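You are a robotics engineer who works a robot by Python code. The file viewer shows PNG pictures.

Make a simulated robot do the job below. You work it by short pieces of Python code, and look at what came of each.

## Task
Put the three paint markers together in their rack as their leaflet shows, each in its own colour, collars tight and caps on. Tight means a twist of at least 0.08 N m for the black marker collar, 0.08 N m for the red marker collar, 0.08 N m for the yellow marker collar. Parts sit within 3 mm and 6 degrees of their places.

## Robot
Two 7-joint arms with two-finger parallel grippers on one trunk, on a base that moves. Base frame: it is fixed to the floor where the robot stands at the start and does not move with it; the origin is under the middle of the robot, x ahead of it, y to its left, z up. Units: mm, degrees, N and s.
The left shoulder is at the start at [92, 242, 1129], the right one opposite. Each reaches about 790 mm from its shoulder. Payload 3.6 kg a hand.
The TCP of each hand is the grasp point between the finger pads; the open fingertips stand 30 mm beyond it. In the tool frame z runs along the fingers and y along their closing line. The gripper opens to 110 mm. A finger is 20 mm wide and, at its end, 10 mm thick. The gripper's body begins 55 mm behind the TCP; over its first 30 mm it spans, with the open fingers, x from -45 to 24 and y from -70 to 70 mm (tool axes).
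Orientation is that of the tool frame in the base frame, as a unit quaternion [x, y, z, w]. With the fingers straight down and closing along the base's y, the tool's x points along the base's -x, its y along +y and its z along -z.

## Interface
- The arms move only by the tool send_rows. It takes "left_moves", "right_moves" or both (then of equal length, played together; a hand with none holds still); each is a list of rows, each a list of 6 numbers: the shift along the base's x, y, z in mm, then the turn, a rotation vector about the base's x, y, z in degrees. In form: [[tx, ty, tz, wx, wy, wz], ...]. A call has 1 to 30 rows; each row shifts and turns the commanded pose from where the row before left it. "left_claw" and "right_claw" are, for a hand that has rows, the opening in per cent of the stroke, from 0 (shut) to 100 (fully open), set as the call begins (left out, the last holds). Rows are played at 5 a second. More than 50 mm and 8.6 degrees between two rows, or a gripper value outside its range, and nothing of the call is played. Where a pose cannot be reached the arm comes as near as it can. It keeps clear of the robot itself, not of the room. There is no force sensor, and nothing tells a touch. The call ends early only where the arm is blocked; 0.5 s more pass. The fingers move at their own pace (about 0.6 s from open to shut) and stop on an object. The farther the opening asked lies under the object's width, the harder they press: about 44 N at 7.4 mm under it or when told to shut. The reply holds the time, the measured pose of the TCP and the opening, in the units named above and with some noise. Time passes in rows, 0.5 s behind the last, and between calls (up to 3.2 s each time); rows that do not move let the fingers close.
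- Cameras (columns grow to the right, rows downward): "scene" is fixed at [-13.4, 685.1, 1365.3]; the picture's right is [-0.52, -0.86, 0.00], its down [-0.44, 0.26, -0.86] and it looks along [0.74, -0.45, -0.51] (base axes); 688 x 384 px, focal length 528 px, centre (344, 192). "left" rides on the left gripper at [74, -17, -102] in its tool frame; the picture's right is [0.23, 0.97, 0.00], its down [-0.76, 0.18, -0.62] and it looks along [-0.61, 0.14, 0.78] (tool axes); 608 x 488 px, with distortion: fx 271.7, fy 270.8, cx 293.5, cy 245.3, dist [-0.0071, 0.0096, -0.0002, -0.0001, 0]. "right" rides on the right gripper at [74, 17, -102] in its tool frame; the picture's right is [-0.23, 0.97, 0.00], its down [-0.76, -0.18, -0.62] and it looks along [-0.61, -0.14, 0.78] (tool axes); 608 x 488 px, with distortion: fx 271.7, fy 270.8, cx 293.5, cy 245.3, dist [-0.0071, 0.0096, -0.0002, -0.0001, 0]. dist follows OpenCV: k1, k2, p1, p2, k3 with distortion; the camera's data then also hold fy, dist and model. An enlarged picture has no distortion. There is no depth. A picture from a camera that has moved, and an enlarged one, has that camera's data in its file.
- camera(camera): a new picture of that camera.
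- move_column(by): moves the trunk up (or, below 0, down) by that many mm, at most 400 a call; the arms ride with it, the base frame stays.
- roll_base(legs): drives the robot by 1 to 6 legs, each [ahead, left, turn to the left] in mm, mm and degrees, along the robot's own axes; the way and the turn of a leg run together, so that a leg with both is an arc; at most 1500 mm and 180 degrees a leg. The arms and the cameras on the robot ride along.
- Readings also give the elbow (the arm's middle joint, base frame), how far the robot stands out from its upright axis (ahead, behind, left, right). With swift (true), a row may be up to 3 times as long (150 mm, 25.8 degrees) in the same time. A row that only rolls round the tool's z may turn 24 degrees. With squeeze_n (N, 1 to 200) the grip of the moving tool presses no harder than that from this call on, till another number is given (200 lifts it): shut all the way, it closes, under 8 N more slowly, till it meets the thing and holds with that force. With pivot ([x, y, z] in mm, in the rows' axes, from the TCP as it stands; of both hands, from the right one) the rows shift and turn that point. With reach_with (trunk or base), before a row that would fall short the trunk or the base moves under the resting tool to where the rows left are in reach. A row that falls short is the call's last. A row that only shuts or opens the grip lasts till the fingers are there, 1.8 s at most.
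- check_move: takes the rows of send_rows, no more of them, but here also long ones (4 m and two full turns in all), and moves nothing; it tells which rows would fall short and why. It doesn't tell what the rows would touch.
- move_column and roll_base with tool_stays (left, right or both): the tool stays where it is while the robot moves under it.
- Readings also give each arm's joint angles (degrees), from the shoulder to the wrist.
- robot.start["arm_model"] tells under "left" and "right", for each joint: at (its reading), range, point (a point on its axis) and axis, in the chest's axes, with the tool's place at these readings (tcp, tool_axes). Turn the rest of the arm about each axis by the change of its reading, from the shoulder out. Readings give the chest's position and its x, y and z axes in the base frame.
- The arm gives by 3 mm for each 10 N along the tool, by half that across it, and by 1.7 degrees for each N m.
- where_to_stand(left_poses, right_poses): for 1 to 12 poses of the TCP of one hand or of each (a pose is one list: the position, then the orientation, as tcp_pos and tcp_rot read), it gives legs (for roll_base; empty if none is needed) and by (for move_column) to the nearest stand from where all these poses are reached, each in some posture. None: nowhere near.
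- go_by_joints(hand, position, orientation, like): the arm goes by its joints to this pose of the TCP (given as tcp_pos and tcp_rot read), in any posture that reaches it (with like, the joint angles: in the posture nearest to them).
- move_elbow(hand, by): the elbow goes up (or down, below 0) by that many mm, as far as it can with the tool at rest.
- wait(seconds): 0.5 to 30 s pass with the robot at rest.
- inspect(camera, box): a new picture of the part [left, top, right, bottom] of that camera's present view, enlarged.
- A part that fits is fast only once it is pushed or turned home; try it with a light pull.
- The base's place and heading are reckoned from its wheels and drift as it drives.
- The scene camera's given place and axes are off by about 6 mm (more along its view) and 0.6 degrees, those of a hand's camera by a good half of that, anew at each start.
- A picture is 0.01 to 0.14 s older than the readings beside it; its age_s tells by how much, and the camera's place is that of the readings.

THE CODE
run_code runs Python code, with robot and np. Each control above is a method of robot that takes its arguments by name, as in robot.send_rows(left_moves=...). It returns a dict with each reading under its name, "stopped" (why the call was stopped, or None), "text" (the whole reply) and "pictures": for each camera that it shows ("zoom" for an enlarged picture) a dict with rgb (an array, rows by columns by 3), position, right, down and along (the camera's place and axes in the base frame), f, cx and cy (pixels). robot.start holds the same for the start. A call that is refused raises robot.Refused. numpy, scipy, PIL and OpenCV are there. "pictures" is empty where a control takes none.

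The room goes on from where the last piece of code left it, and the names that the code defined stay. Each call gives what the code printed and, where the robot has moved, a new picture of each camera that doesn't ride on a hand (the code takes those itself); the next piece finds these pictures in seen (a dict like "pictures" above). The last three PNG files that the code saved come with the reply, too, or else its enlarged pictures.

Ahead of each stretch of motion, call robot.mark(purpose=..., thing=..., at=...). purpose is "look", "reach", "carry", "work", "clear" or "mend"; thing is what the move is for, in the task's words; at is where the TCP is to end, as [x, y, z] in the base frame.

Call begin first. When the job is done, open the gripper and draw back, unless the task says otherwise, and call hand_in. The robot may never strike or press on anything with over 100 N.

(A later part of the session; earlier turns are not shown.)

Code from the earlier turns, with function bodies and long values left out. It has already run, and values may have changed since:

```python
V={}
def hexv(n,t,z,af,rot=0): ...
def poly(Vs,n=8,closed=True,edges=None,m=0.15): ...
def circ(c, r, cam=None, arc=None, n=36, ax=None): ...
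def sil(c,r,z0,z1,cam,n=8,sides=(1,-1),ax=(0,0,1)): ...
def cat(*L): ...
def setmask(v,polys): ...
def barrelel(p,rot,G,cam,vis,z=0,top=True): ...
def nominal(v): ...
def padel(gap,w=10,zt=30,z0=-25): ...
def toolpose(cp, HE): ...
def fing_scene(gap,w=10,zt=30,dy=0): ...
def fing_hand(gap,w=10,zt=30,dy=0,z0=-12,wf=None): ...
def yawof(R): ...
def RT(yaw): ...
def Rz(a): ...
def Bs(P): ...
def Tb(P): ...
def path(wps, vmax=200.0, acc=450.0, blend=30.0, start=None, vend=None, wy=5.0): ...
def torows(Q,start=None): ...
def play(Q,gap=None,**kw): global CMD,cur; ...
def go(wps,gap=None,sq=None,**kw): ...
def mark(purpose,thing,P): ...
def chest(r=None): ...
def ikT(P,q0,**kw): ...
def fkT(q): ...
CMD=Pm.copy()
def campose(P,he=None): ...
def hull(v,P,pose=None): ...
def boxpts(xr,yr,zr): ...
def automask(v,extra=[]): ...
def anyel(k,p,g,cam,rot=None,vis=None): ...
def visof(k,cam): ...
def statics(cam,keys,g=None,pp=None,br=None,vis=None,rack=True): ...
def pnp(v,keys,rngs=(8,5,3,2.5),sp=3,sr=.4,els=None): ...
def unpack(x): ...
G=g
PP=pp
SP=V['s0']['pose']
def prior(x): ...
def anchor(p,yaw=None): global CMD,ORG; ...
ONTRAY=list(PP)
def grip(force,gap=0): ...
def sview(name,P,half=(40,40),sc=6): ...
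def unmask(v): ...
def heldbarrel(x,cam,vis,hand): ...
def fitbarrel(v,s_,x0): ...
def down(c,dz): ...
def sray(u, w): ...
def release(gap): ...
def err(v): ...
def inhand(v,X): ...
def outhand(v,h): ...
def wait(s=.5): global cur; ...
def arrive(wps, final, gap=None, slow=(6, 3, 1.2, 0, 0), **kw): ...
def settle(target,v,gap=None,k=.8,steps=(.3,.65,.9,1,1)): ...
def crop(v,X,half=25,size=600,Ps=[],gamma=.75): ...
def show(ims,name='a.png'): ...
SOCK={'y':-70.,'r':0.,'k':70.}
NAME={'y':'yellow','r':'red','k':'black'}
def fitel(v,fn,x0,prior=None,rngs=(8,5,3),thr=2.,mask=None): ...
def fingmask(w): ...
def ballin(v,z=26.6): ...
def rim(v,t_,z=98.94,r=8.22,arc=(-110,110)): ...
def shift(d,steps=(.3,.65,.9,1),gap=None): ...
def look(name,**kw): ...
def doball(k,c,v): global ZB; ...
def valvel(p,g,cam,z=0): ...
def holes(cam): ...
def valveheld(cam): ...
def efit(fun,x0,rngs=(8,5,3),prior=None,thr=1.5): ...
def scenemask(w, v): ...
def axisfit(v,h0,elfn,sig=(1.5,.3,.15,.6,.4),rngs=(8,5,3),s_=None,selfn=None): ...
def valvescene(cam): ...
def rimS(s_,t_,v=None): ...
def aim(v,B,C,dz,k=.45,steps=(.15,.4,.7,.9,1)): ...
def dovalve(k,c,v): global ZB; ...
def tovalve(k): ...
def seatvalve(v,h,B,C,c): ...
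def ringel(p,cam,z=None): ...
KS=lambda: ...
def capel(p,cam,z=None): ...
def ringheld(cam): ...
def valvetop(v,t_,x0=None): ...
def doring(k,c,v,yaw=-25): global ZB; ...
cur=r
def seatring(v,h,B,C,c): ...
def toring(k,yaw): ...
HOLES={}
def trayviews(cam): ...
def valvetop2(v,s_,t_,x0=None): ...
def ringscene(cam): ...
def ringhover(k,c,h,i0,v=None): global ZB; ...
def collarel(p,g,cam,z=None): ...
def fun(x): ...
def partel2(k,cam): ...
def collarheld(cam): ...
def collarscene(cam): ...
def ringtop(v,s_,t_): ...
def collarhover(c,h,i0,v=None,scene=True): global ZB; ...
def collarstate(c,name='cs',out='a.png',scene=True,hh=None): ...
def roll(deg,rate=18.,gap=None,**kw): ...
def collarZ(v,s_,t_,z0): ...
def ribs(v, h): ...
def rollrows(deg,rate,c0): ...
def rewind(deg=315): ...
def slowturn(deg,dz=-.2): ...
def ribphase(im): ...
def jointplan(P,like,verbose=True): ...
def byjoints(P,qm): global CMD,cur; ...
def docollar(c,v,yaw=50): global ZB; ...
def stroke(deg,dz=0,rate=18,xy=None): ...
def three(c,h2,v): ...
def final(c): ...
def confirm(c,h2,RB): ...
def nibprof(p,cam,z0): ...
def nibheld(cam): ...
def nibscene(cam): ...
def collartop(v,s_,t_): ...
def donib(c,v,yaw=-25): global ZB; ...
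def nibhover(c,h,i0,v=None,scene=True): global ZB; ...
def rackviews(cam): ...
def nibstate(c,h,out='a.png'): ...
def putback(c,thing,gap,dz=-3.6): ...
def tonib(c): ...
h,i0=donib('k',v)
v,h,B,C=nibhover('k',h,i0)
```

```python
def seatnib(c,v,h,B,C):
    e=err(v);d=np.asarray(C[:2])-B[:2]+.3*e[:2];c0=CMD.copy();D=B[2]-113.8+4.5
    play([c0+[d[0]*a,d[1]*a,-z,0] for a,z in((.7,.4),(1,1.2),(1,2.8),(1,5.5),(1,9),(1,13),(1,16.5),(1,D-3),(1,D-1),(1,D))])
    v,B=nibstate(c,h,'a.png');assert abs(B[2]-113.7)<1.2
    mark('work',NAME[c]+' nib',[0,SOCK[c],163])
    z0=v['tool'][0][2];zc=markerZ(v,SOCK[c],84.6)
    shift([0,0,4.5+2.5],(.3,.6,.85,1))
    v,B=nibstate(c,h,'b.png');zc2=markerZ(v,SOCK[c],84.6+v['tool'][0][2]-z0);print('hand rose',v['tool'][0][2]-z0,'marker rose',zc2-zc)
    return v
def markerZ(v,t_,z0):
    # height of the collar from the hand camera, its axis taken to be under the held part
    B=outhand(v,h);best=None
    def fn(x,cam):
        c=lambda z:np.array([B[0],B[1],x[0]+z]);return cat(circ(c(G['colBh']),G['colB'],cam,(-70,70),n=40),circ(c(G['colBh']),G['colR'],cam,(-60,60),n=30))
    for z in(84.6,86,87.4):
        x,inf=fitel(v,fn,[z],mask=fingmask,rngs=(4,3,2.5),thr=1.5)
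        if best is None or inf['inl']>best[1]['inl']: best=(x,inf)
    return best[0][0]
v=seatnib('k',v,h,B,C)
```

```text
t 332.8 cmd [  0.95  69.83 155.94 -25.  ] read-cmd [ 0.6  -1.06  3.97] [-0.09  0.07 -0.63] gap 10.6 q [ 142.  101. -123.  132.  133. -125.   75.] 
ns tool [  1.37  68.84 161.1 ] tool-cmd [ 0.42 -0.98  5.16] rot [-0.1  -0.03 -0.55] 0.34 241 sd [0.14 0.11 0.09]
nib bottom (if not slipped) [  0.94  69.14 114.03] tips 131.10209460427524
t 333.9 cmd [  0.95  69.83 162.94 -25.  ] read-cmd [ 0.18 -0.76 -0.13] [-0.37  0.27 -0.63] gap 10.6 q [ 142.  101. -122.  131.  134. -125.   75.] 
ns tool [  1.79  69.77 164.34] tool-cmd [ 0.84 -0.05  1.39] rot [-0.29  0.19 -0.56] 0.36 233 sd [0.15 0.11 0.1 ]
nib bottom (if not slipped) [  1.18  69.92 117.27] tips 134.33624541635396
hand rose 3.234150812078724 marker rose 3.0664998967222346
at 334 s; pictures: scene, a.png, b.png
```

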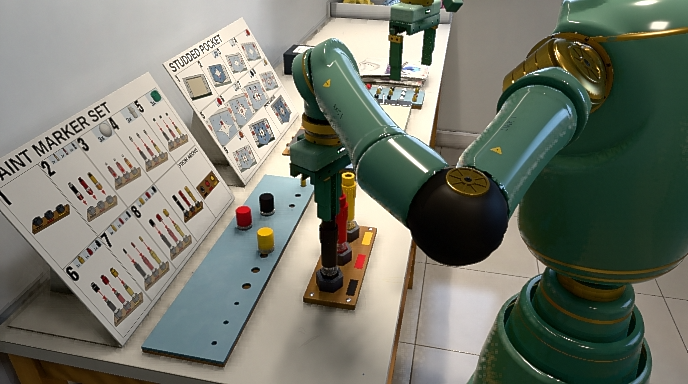

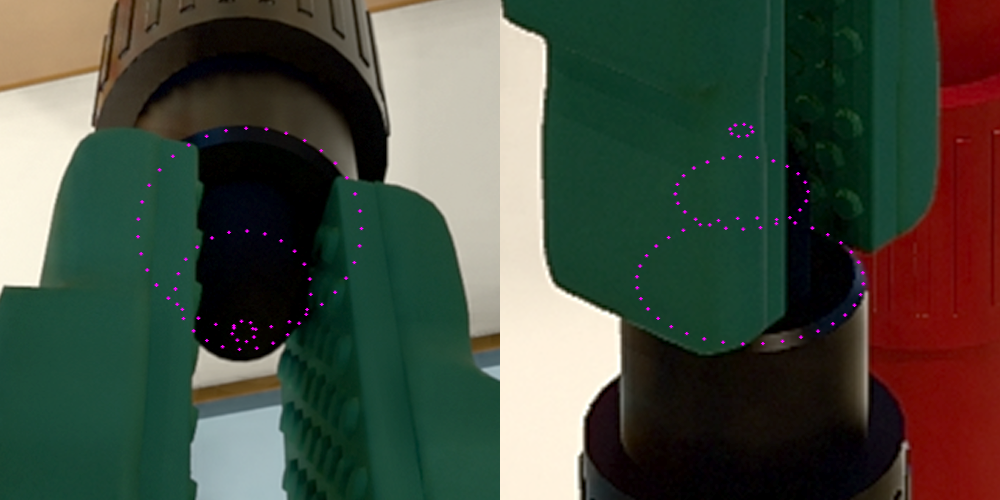

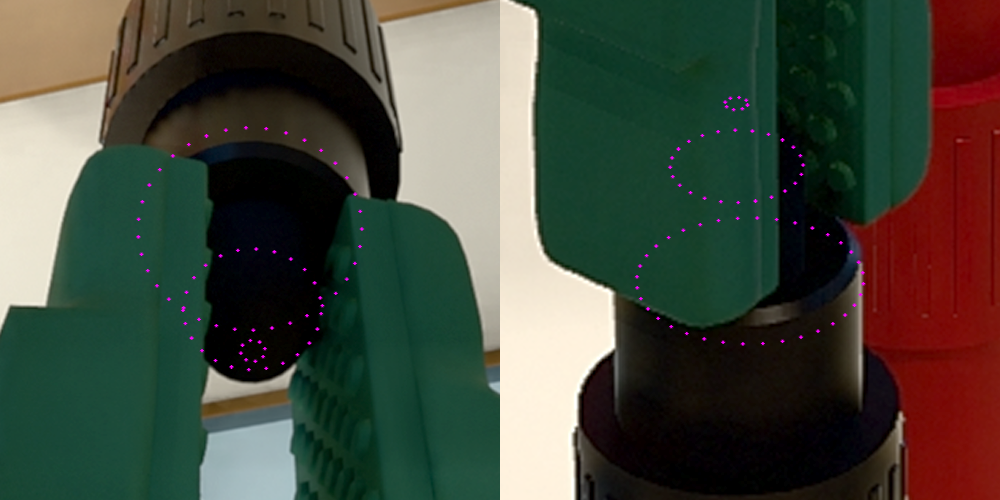

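```python
shift([-.6,0,-4.0],(.4,.8,1))
mark('clear','black nib',[0,70,190]);release(22)
HOLES['knib']=np.array([131.2,-189.15,6.4])
ZB=1.4
v=tonib('y')
h,i0=donib('y',v)
v,h,B,C=nibhover('y',h,i0)
```

```text
t 334.7 cmd [  0.35  69.83 158.94 -25.  ] read-cmd [-0.27 -0.66  1.27] [-0.32 -0.05 -0.63] gap 10.6 q [ 142.  102. -122.  132.  133. -125.   75.] 
t 335.4 cmd [  0.35  69.83 158.94 -25.  ] read-cmd [ 0.16 -0.39  0.67] [-0.25  0.04 -0.63] gap 21.5 q [ 142.  102. -122.  132.  133. -124.   75.] 
t 339.1 cmd [ 131.21 -231.18   57.    -20.  ] read-cmd [ 0.45 -0.38  2.21] [ 0.    0.   -0.73] gap 21.5 q [ 105.   32. -113.   82.  120.  -82.   75.] 
yniba tool [ 132.53 -232.12   58.75] tool-cmd [ 1.31 -0.95  1.75] rot [ 0.1  -0.07 -0.53] 0.49 106 sd [0.1  0.09 0.16]
t 340.3 cmd [ 130.43 -230.61   40.25  -20.  ] read-cmd [-0.21 -2.33  0.66] [ 0.    0.   -0.73] gap 21.5 q [ 103.   32. -113.   82.  118.  -81.   75.] 
t 341.4 cmd [ 130.43 -230.61   40.25  -20.  ] read-cmd [-0.28 -2.12  0.46] [ 0.06  0.1  -0.73] gap 10.2 q [ 103.   32. -113.   82.  118.  -81.   75.] 
ynibg tool [ 131.62 -231.22   41.53] tool-cmd [ 1.2  -0.61  1.29] rot [ 0.1   0.06 -0.57] 0.85 73 sd [0.09 0.09 0.19]
in hand [ 0.33 -0.   47.03]
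t 344.4 cmd [  0.3  -70.14 178.63 -25.  ] read-cmd [ 0.   -1.68  1.18] [ 0.09 -0.07 -0.51] gap 10.2 q [ 134.   70. -119.  132.  131. -102.   89.] 
ynh tool [  1.18 -71.38 180.55] tool-cmd [ 0.89 -1.25  1.91] rot [ 0.16 -0.13 -0.41] 0.39 296 sd [0.12 0.09 0.11]
in hand [ 0.73  0.02 47.16] tilt [0.6  0.03] 0.41 43 sd [0.09 0.05 0.16 0.55 0.24]
collar top [  0.26 -69.95] 0.42 80 97
nib bottom [  0.64 -70.92 133.38]
at 344 s; pictures: scene, b.png, a.png
```

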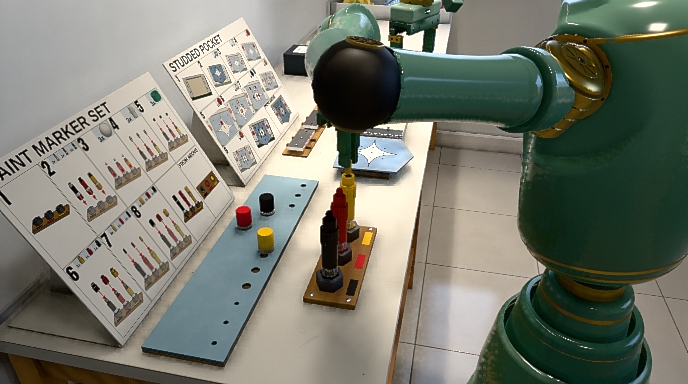

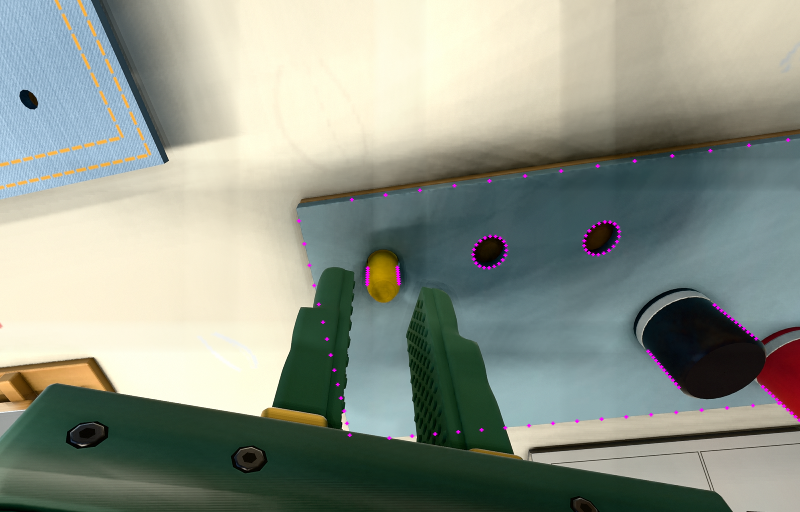

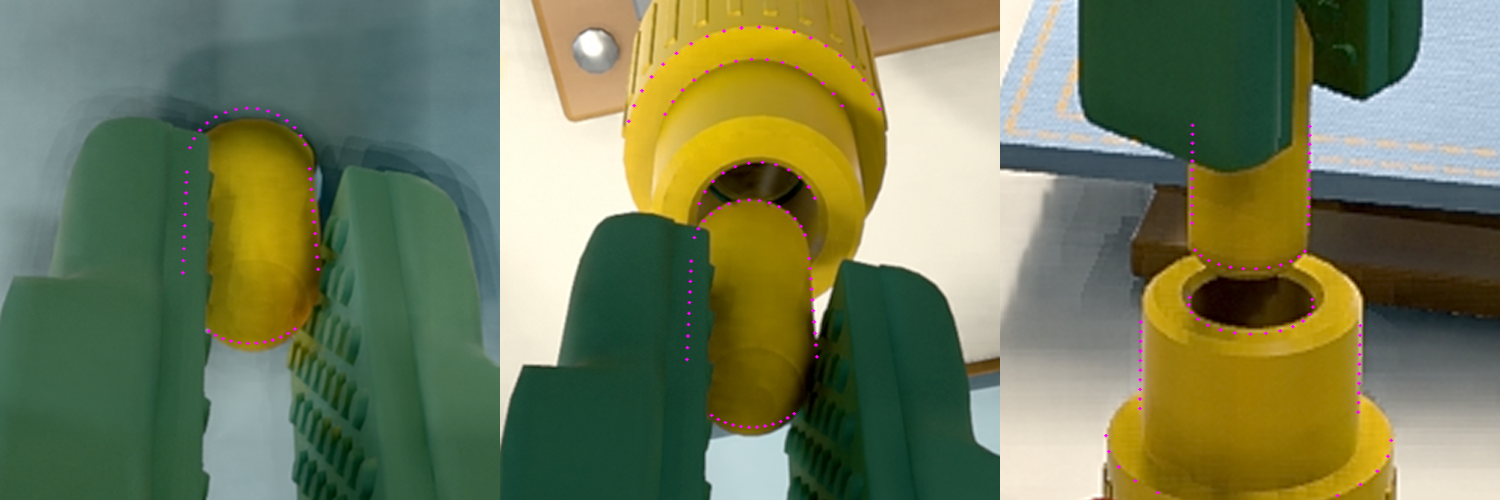

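```python
B=B+[.25,-.2,0]
v=seatnib('y',v,h,B,C)
```

```text
t 346.5 cmd [ -0.07 -69.34 154.55 -25.  ] read-cmd [-0.73 -1.04  6.86] [ 0.15 -0.39 -0.51] gap 10.2 q [ 131.   70. -119.  132.  126. -100.   88.] 
ns tool [  0.19 -70.42 161.61] tool-cmd [ 0.25 -1.08  7.06] rot [ 0.09 -0.3  -0.42] 0.4 288 sd [0.1  0.08 0.1 ]
nib bottom (if not slipped) [ -0.22 -70.01 114.45] tips 131.6118461925301
t 347.5 cmd [ -0.07 -69.34 161.55 -25.  ] read-cmd [ 0.6  -1.57 -0.34] [-0.09  0.07 -0.4 ] gap 10.2 q [ 131.   70. -119.  132.  127. -100.   88.] 
ns tool [  1.18 -70.19 162.03] tool-cmd [ 1.25 -0.85  0.48] rot [-0.01  0.01 -0.43] 0.38 290 sd [0.1  0.08 0.1 ]
nib bottom (if not slipped) [  0.53 -69.86 114.87] tips 132.0345839213123
hand rose 0.4227377287822094 marker rose 0.3504392336865152
at 348 s; pictures: scene, a.png, b.png
```

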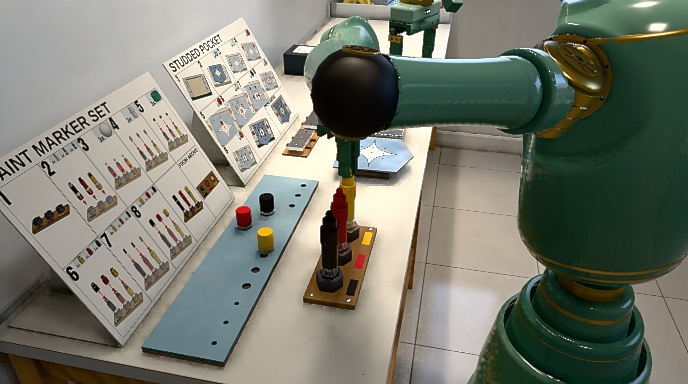

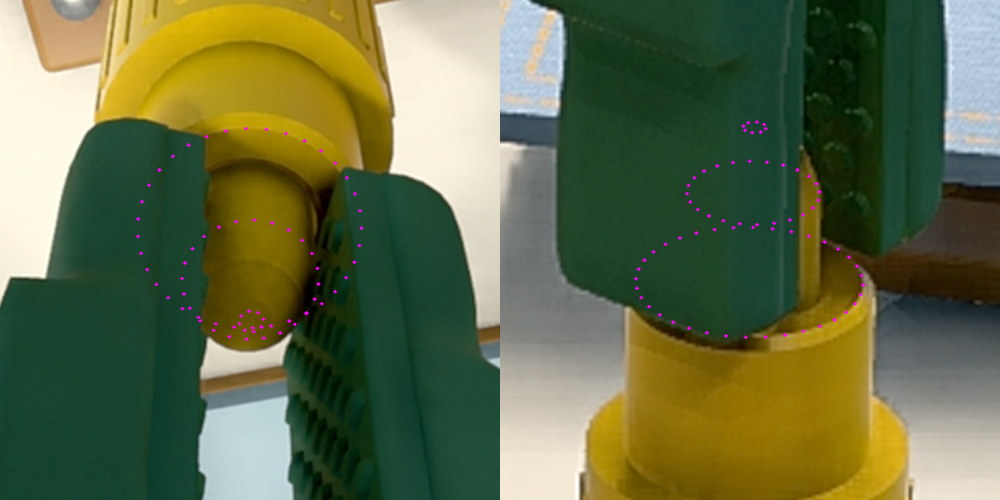

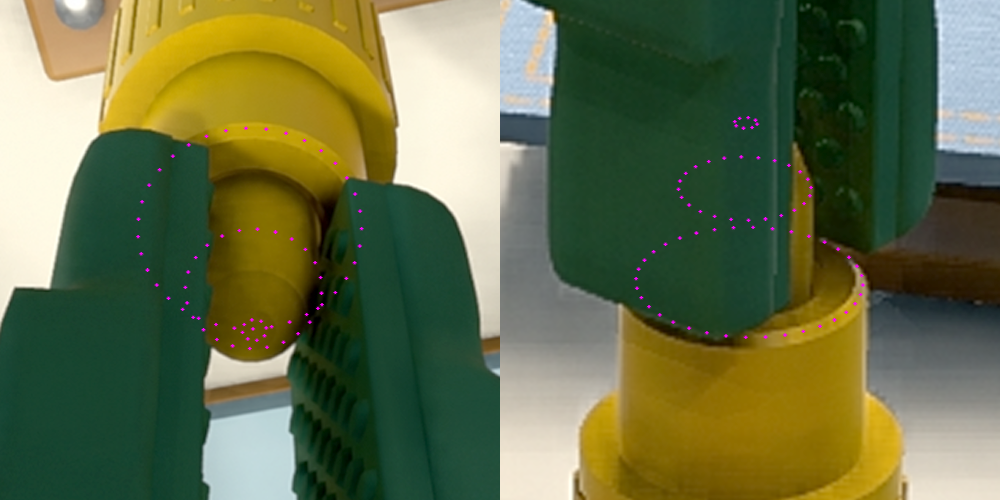

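```python
z0=v['tool'][0][2];zc=markerZ(v,-70,85)
shift([-.3,0,2.5],(.5,1))
v,B=nibstate('y',h,'b.png');print('hand rose',v['tool'][0][2]-z0,'marker rose',markerZ(v,-70,87)-zc)
```

```text
t 348.1 cmd [ -0.37 -69.34 164.05 -25.  ] read-cmd [ 2.06 -0.61  0.06] [-0.09  0.07 -0.4 ] gap 10.2 q [ 131.   70. -119.  132.  128. -100.   88.] 
ns tool [  1.17 -70.27 164.43] tool-cmd [ 1.54 -0.94  0.38] rot [-0.01 -0.02 -0.41] 0.41 285 sd [0.11 0.08 0.1 ]
nib bottom (if not slipped) [  0.55 -69.95 117.27] tips 134.42731452922425
hand rose 2.3927306079119433 marker rose 2.380986141037411
at 348 s; pictures: scene, b.png
```

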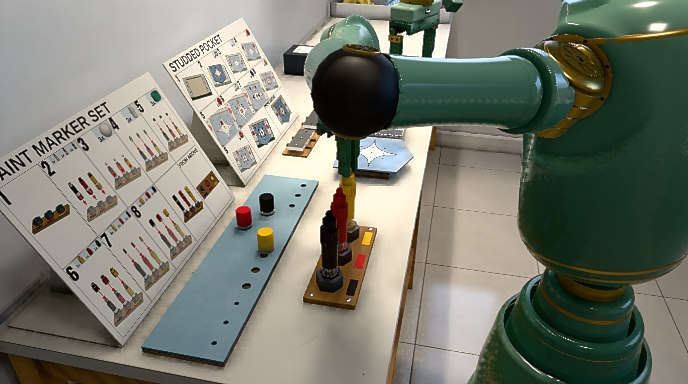

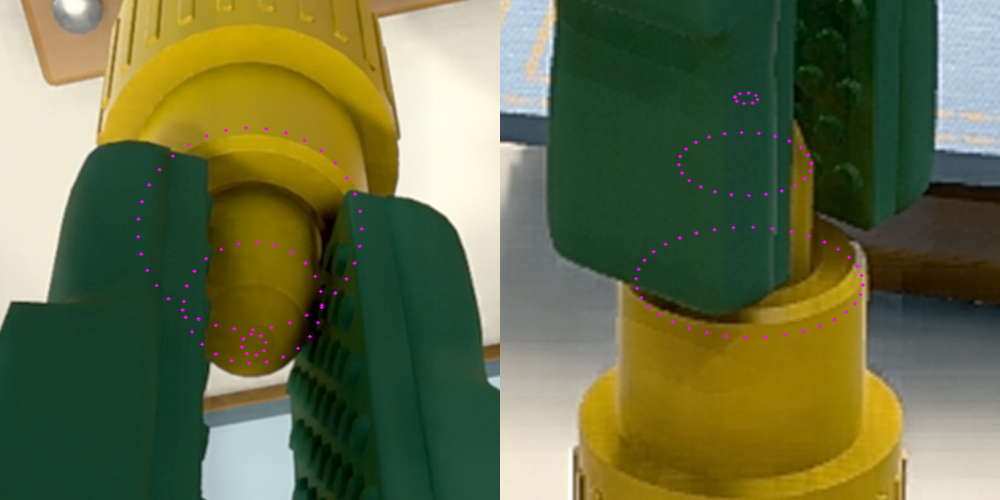

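```python
shift([-.4,0,-4.7],(.4,.8,1))
mark('clear','yellow nib',[0,-70,190]);release(42)
HOLES['ynib']=np.array([131.2,-231.15,6.4])
def tocap(c,yaw=-25):
    k=c+'cap';mark('reach',NAME[c]+' cap',[*PP[k],44])
    arrive([[CMD[0],CMD[1],203,CMD[3]],[90,(CMD[1]+PP[k][1])/2,195,yaw],[*PP[k],135,yaw]],[*PP[k],71,yaw],blend=[16,50,30],slow=(5,1.5,0))
    v=look(k+'a',els=trayviews,out='b.png',dsc=.45)
    assert np.abs(err(v)[:2]).max()<2.5 and -.5<err(v)[2]<3
    return v
ZB=1.3
v=tocap('y')
G.update(capH=37.5,capb0=2.5,capb1=6.5)
def capfull(p,g,cam,z=None):
    z=g['tz'] if z is None else z;c=lambda h:np.array([p[0],p[1],z+h])
    return cat(sil(c(0),g['capR'],10,33,cam,10),circ(c(g['capb0']),g['capR']+.1,cam,(-70,70),n=30),circ(c(g['capb1']),g['capR']+.1,cam,(-70,70),n=30),circ(c(g['capH']),g['capR']-.2,cam,(125,235),n=24))
dims=['capH','capb0','capb1'];vs=[('s115','ycap'),('s0','rcap'),('rna','rcap'),('kniba','rcap'),('kniba','kcap'),('ycapa','ycap'),('ring3a','ycap')]
def fun(x):
    g=dict(G);g.update(zip(dims,x));pp=dict(PP);pp['ycap']=x[3:5]
    return [(V[k],V[k]['pose'])+capfull(pp[p],g,V[k]['pose'][0]) for k,p in vs]
x,inf=efit(fun,[36,2.3,6.3,*PP['ycap']],(8,5,3));print(x,inf);G.update(zip(dims,x));PP['ycap']=x[3:5]
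show([crop(V[k],[*PP[p],19],28,450,Ps=[capfull(PP[p],G,V[k]['pose'][0])[0]]) for k,p in(vs[0],vs[2],vs[4],vs[5])])
```

```text
t 349.6 cmd [ -0.77 -69.34 159.35 -25.  ] read-cmd [-0.6  -1.3   1.66] [ 0.03 -0.16 -0.51] gap 10.2 q [ 131.   70. -119.  132.  127. -100.   89.] 
t 350.1 cmd [ -0.77 -69.34 159.35 -25.  ] read-cmd [ 1.01 -1.84 -0.64] [ 0.03 -0.16 -0.51] gap 42.5 q [ 131.   70. -119.  132.  126.  -99.   89.] 
t 352.8 cmd [132.98   2.85  71.   -25.  ] read-cmd [-0.24 -0.38  0.41] [ 0.03 -0.16 -0.51] gap 42.5 q [ 112.   70. -117.  101.  115.  -86.   53.] 
ycapa tool [133.33   3.18  71.69] tool-cmd [0.36 0.33 0.69] rot [ 0.04 -0.25 -0.4 ] 0.22 133 sd [0.07 0.06 0.06]
[ 37.11   2.73   8.35 132.93   2.85] {'med': 0.48, 'inl': 364, 'n': 434, 'sd': array([0.04, 0.05, 0.04, 0.02, 0.03])}
at 353 s; pictures: scene, b.png, a.png
```

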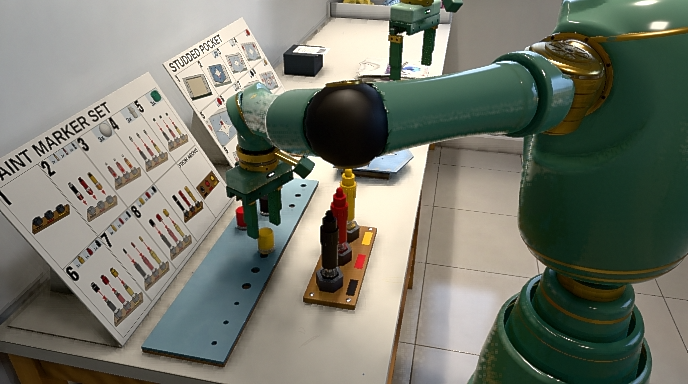

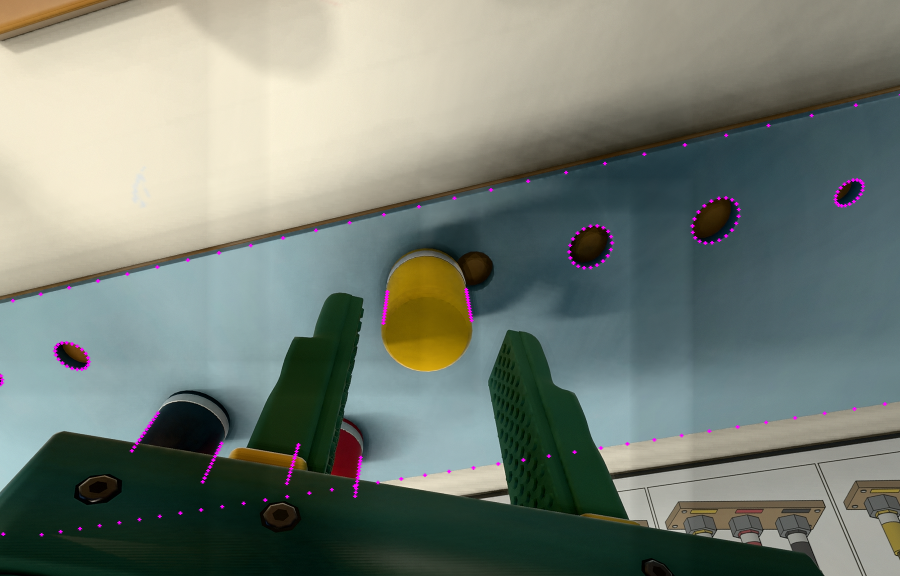

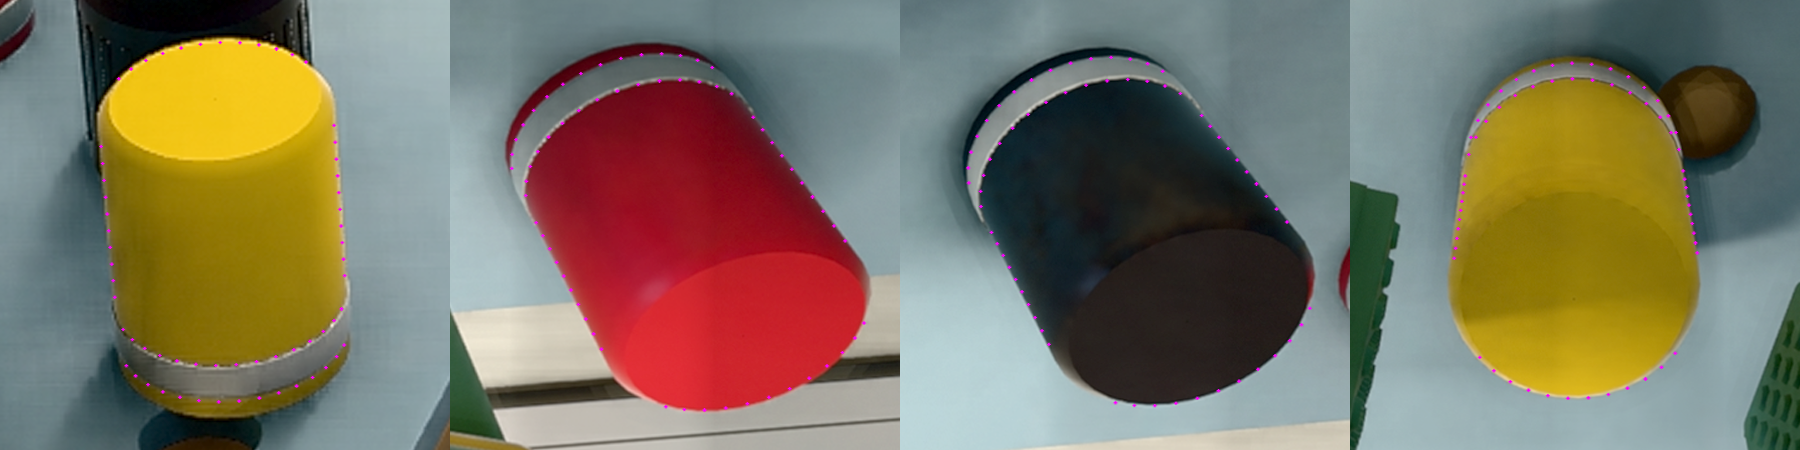

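```python
KX=[boxpts((-15,15),(-15,15),(2,44))]
def capheld(cam):
    c=lambda h:np.array([0,0,h]);g=G
    return cat(circ(c(g['capb0']),g['capR']+.1,cam,(-60,60),n=30),circ(c(g['capb1']),g['capR']+.1,cam,(-60,60),n=40),circ(c(g['capH']),g['capR']-.2,cam,(135,225),n=36))
def capscene(cam):
    c=lambda h:np.array([0,0,h]);g=G
    return cat(circ(c(g['capb0']),g['capR']+.1,cam,(-85,85),n=40),circ(c(g['capb1']),g['capR']+.1,cam,(-85,85),n=40),sil(c(0),g['capR'],10,33,cam,10))
def collartop2(v,s_,t_):
    w=unmask(v);fingmask(w);s2=unmask(s_);scenemask(s2,v)
    def fun(x):
        c=lambda z:np.array([x[0],x[1],84.6+z]);cam=w['pose'][0]
        return [(w,w['pose'])+cat(circ(c(G['colBh']),G['colB'],cam,(-70,70),n=40),circ(c(G['colBh']),G['colR'],cam,(-60,60),n=30)),
                (s2,SP)+cat(sil(c(0),G['colR'],30,38,SP[0],10),circ(c(G['colBh']),G['colB'],SP[0],(-90,90),n=30))]
    best=None
    for d in(-.8,0,.8):
        x,inf=efit(fun,[d,t_],(4,3,2.5),None,1.5)
        if best is None or inf['inl']>best[1]['inl']: best=(x,inf)
    x,inf=best;print('collar top',x,inf['med'],inf['inl'],inf['n']);return x,[f[2] for f in fun(x)]
def docap(c,v,yaw=-25):
    global ZB
    k=c+'cap';e=err(v)
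    go([np.r_[np.r_[PP[k],42]-e[:3]*[.7,.7,1],CMD[3]]],vmax=80,acc=200)
    grip(32);ONTRAY.remove(k)
    v=look(k+'g',extra=KX,els=trayviews);assert 26<cur['left_finger_gap']<29.5
    h,o,Q,P=axisfit(v,inhand(v,[*PP[k],G['tz']])*[1,0,1],capheld,sig=(1.5,.3,.4,.6,.4));t_=SOCK[c]
    i0=crop(v,o+[0,0,19],30,500,Ps=P)
    mark('carry',NAME[c]+' cap',[0,t_,155])
    o=RT(yaw)@(h*[1,0,1]);fin=np.array([-o[0]-.4,t_-o[1]+.4,134+h[2]-ZB,yaw])
    arrive([[CMD[0],CMD[1],160,CMD[3]],[75,(CMD[1]+1.6*t_)/2.6,215,yaw],[fin[0],fin[1],215,yaw]],fin,blend=[45,45,15],slow=(7,3,1,0,0))
    return h,i0
def caphover(c,h,i0,v=None,scene=True):
    global ZB
    t_=SOCK[c]
    if v is None: v=look(c+'caph',extra=KX,els=rackviews);ZB=err(v)[2]
    s_=sview('s',[0,t_,135],(28,30))
    h,B,Q,P=axisfit(v,h*[1,0,1],capheld,s_=s_ if scene else None,selfn=capscene,rngs=(5,3,2.5),sig=(1.,.3,.4,.6,.4));C,PC=collartop2(v,s_,t_);print('cap bottom',B,'axis',Q[:,2]*57.3)
    show([i0]+[crop(w,B+[0,0,3],33,500,Ps=[P[min(i,len(P)-1)],PC[i]]) for i,w in enumerate((v,s_))])
    return v,h,B,C
ZB=1.2
h,i0=docap('y',v)
v,h,B,C=caphover('y',h,i0)
```

```text
t 354.1 cmd [132.68   2.62  41.31 -25.  ] read-cmd [ 1.05 -0.03  0.8 ] [ 0.03 -0.16 -0.4 ] gap 42.5 q [ 110.   69. -120.   99.  112.  -80.   51.] 
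t 354.8 cmd [132.68   2.62  41.31 -25.  ] read-cmd [ 0.68 -0.38  0.3 ] [ 0.03 -0.16 -0.4 ] gap 28.2 q [ 110.   69. -120.   99.  112.  -80.   51.] 
ycapg tool [133.12   1.52  41.92] tool-cmd [ 0.44 -1.1   0.61] rot [ 0.03 -0.17 -0.37] 0.22 76 sd [0.04 0.1  0.07]
in hand [ 0.75 -0.05 42.11] tilt [ 0.01 -0.02] 0.38 50 sd [0.07 0.07 0.19 0.28 0.21]
t 357.9 cmd [  0.28 -69.92 174.91 -25.  ] read-cmd [-0.01 -0.41  1.61] [ 0.03 -0.16 -0.4 ] gap 28.1 q [ 132.   70. -118.  132.  130. -102.   89.] 
ycaph tool [  0.87 -70.25 176.63] tool-cmd [ 0.59 -0.33  1.72] rot [ 0.01 -0.12 -0.37] 0.34 279 sd [0.12 0.09 0.11]
in hand [ 0.7  -0.03 41.9 ] tilt [-0.22 -0.1 ] 0.46 78 sd [0.07 0.07 0.1  0.22 0.21]
collar top [  0.25 -70.01] 0.43 61 70
cap bottom [  0.31 -69.97 134.72] axis [-0.36 -0.01 57.3 ]
at 358 s; pictures: scene, a.png
```

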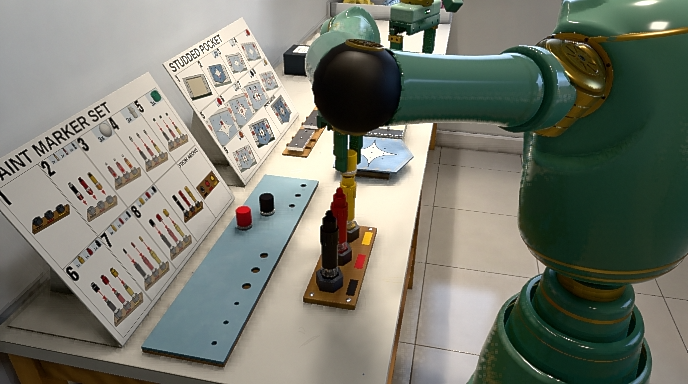

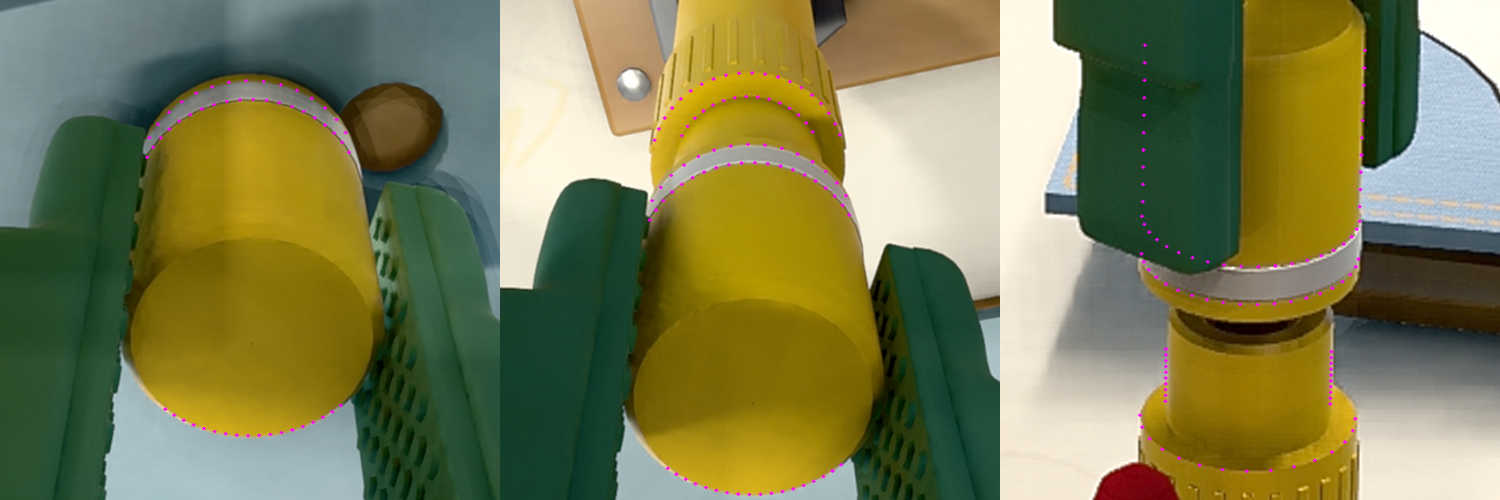

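```python
def capstate(c,h,out='a.png'):
    t_=SOCK[c];v=look('cps',extra=KX,els=rackviews);s_=sview('s',[0,t_,125],(28,32))
    h2,B,Q,P=axisfit(v,h,capheld,rngs=(6,4,2.5),sig=(.4,.3,1.,.6,.4));print('cap bottom',B)
    if out: show([crop(w,B+[0,0,3],33,500,Ps=[P[0] if w is v else capscene(SP[0]-B)[0]+B,circ([*B[:2],112.3],14.4)[0]]) for w in(v,s_)],out)
    return v,h2,B
def pushcap(v,B,C,over):
    e=err(v);d=np.asarray(C[:2])-B[:2]+.3*e[:2];c0=CMD.copy();D=B[2]-112.3+over
    play([c0+[d[0]*a,d[1]*a,-z,0] for a,z in((.7,.8),(1,2.2),(1,4.5),(1,7.5),(1,11),(1,15),(1,19),(1,D-4),(1,D-1.5),(1,D))])
pushcap(v,B,C,4)
v,h2,B=capstate('y',h)
```

```text
t 360.2 cmd [  0.4  -70.05 148.48 -25.  ] read-cmd [-0.92 -0.61  4.83] [ 0.12 -0.23 -0.4 ] gap 28.1 q [ 128.   70. -119.  132.  124.  -98.   88.] 
cps tool [  0.51 -70.87 154.05] tool-cmd [ 0.11 -0.82  5.57] rot [ 0.14 -0.24 -0.39] 0.35 231 sd [0.1  0.1  0.13]
in hand [ 0.66 -0.02 42.15] tilt [0.02 0.03] 0.37 49 sd [0.08 0.08 0.25 0.33 0.21]
cap bottom [  0.08 -70.51 111.91]
at 360 s; pictures: scene, a.png
```

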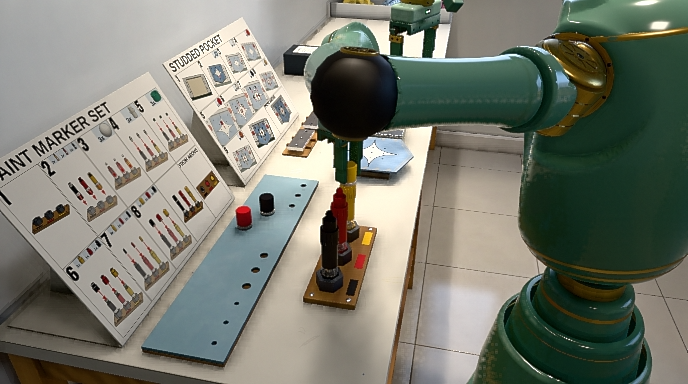

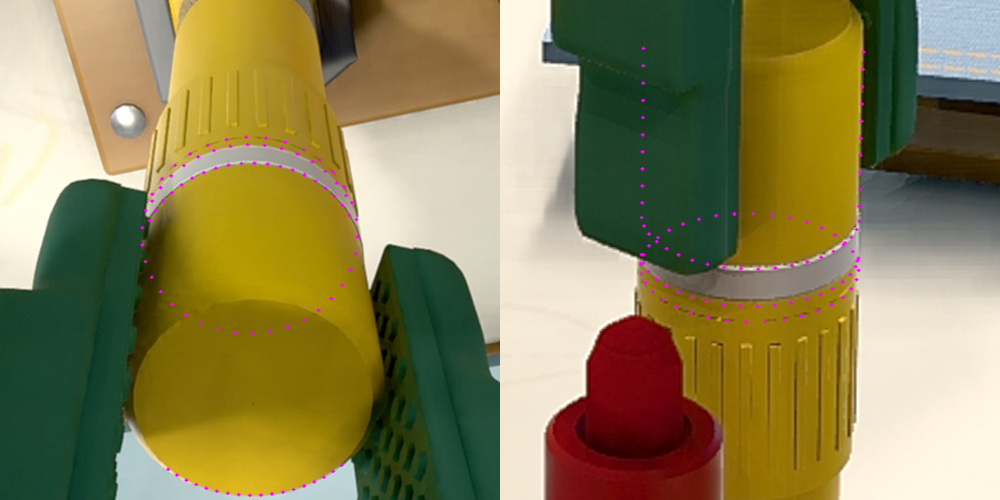

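```python
def footZ(v,t_):
    # height of the barrel's coloured body's lower edge (top of the window), from the hand camera
    best=None
    def fn(x,cam): return circ([FX[0],FX[1],x[0]],G['bR'],cam,(-70,70),n=60)
    return fn
def pullcap(c,v,h2):
    t_=SOCK[c];z0=v['tool'][0][2];v0=v;s0=sview('sp0',[0,t_,75],(28,55))
    mark('work',NAME[c]+' cap',[0,t_,157])
    shift([0,0,np.clip(err(v)[2],3,8)+2.3],(.3,.6,.85,1))
    v,h3,B=capstate(c,h2,None);s1=sview('sp1',[0,t_,75],(28,55));print('hand rose',v['tool'][0][2]-z0)
    L=[circ([0,t_,112.3],14.4)[0],poly(hexv(0,t_,25.5,26.4))[0]]
    show([crop(w,[0,t_,80],58,500,Ps=L) for w in(v0,v,s0,s1)])
    return v,h3,B
v,h3,B=pullcap('y',v,h2)
```

```text
t 361.4 cmd [  0.4  -70.05 156.35 -25.  ] read-cmd [ 0.58 -0.16 -0.04] [ 0.07  0.09 -0.29] gap 28.1 q [ 129.   70. -118.  132.  125.  -99.   88.] 
cps tool [  1.41 -70.66 156.74] tool-cmd [ 1.01 -0.61  0.39] rot [ 0.1   0.06 -0.39] 0.37 239 sd [0.11 0.1  0.13]
in hand [ 0.65 -0.01 42.2 ] tilt [0.07 0.03] 0.36 49 sd [0.08 0.08 0.25 0.33 0.21]
cap bottom [  0.78 -70.32 114.55]
hand rose 2.688745376577401
at 361 s; pictures: scene, a.png
```

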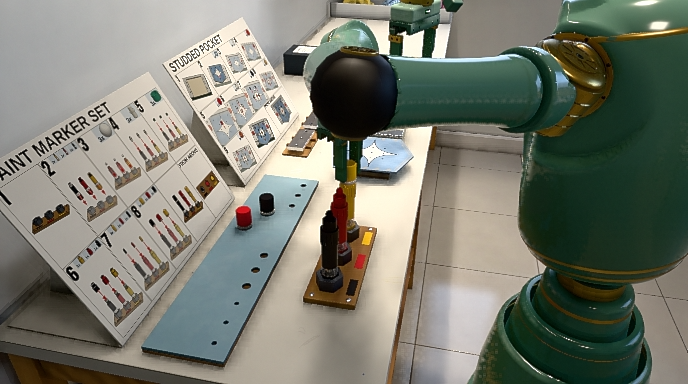

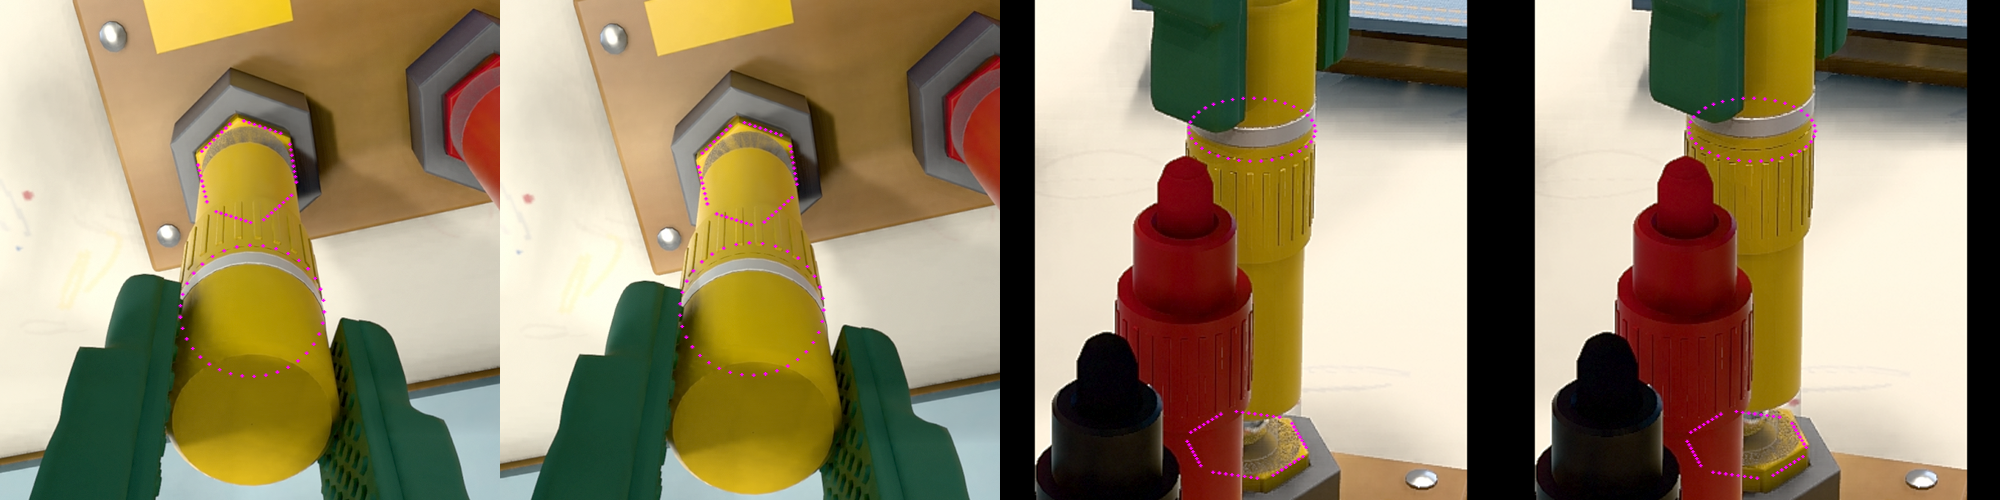

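```python
shift([-.6,.3,-5.2],(.4,.8,1))
mark('clear','yellow cap',[0,-70,200]);release(42)
ZB=1.2
v=tocap('r')
h,i0=docap('r',v)
v,h,B,C=caphover('r',h,i0)
```

```text
t 362.1 cmd [ -0.2  -69.75 151.15 -25.  ] read-cmd [ 0.22 -1.78  1.66] [ 0.03 -0.16 -0.4 ] gap 28.1 q [ 128.   70. -118.  132.  124.  -98.   88.] 
t 362.9 cmd [ -0.2  -69.75 151.15 -25.  ] read-cmd [-0.6  -0.76 -0.74] [ 0.    0.   -0.51] gap 42.3 q [ 128.   70. -118.  132.  124.  -98.   88.] 
t 365.9 cmd [197.08 -56.04  71.   -25.  ] read-cmd [ 0.36 -1.67 -0.29] [-0.03  0.16 -0.51] gap 42.3 q [ 109.   54. -115.   81.  122.  -85.   48.] 
rcapa tool [198.43 -56.97  72.11] tool-cmd [ 1.34 -0.93  1.11] rot [-0.05  0.28 -0.48] 0.46 78 sd [0.1  0.07 0.13]
t 367.0 cmd [196.14 -55.39  40.89 -25.  ] read-cmd [ 0.07 -0.88  0.12] [ 0.07  0.09 -0.51] gap 42.3 q [ 105.   53. -114.   79.  120.  -81.   46.] 
t 368.0 cmd [196.14 -55.39  40.89 -25.  ] read-cmd [ 0.73 -0.12 -0.28] [ 0.04  0.25 -0.51] gap 28.2 q [ 104.   53. -114.   79.  120.  -81.   46.] 
rcapg tool [197.91 -56.87  41.23] tool-cmd [ 1.76 -1.49  0.34] rot [ 0.11  0.3  -0.48] 0.38 45 sd [0.13 0.12 0.21]
in hand [ 0.15 -0.03 41.73] tilt [-0.32 -0.07] 0.38 49 sd [0.08 0.07 0.19 0.28 0.23]
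t 371.3 cmd [ -0.27   0.34 174.53 -25.  ] read-cmd [ 0.29 -1.13  0.88] [ 0.04  0.25 -0.51] gap 28.0 q [ 136.   86. -118.  134.  134. -114.   83.] 
rcaph tool [  0.46  -0.05 176.22] tool-cmd [ 0.73 -0.39  1.69] rot [-0.01  0.16 -0.43] 0.33 260 sd [0.14 0.1  0.12]
in hand [ 0.21 -0.08 41.48] tilt [-0.53 -0.22] 0.47 81 sd [0.07 0.07 0.1  0.23 0.22]
collar top [0.13 0.02] 0.33 68 70
cap bottom [  0.12  -0.04 134.74] axis [-0.41  0.04 57.3 ]
at 371 s; pictures: scene, b.png, a.png
```

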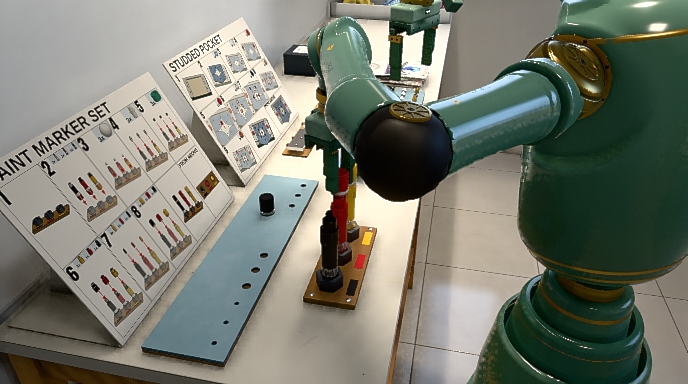

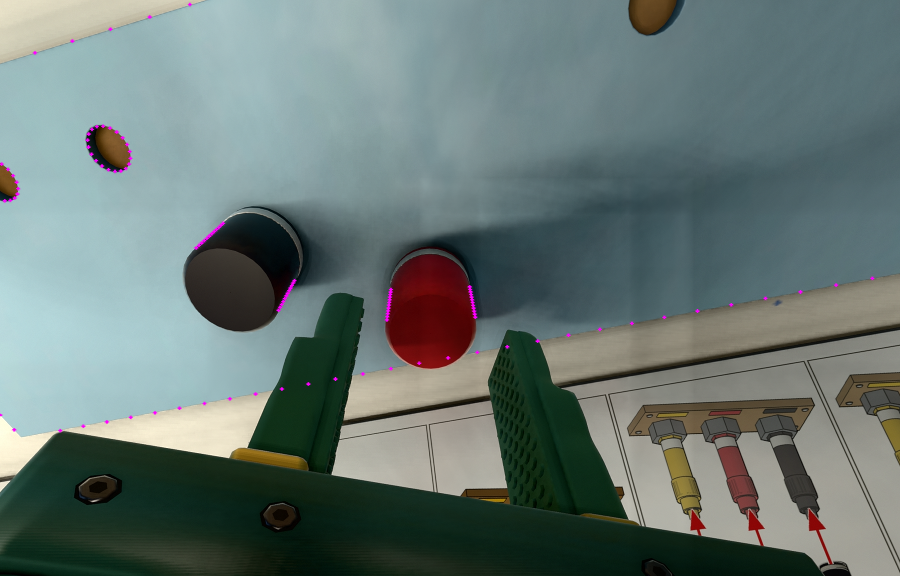

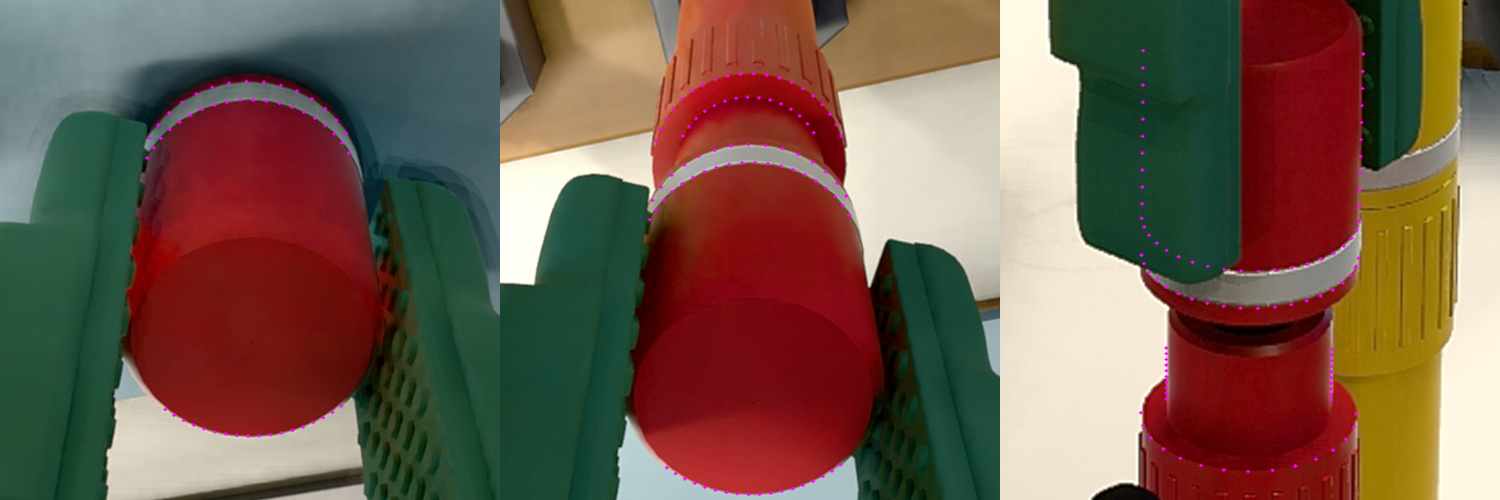

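```python
pushcap(v,B,C,4.5)
v,h2,B=capstate('r',h,'b.png');assert abs(B[2]-112.2)<.9
v,h3,B=pullcap('r',v,h2)
```

```text
t 373.5 cmd [ -0.03   0.28 147.59 -25.  ] read-cmd [-0.66 -1.33  5.52] [ 0.23  0.12 -0.51] gap 28.0 q [ 133.   86. -120.  134.  127. -109.   81.] 
cps tool [  0.36  -0.67 153.65] tool-cmd [ 0.4  -0.94  6.06] rot [ 0.19  0.1  -0.47] 0.4 248 sd [0.13 0.11 0.11]
in hand [ 0.08 -0.02 41.99] tilt [-0.09 -0.03] 0.4 50 sd [0.08 0.07 0.25 0.33 0.22]
cap bottom [  0.21  -0.51 111.66]
t 374.5 cmd [ -0.03   0.28 155.95 -25.  ] read-cmd [ 0.54 -1.29  0.56] [ 0.2   0.28 -0.51] gap 28.0 q [ 133.   86. -119.  134.  128. -110.   81.] 
cps tool [  0.8   -0.38 156.88] tool-cmd [ 0.83 -0.66  0.93] rot [ 0.11  0.25 -0.45] 0.35 243 sd [0.14 0.12 0.11]
in hand [ 0.05 -0.   42.1 ] tilt [ 0.   -0.03] 0.37 51 sd [0.08 0.08 0.25 0.33 0.22]
cap bottom [  0.57  -0.29 114.78]
hand rose 3.2252833508139247
at 375 s; pictures: scene, b.png, a.png
```

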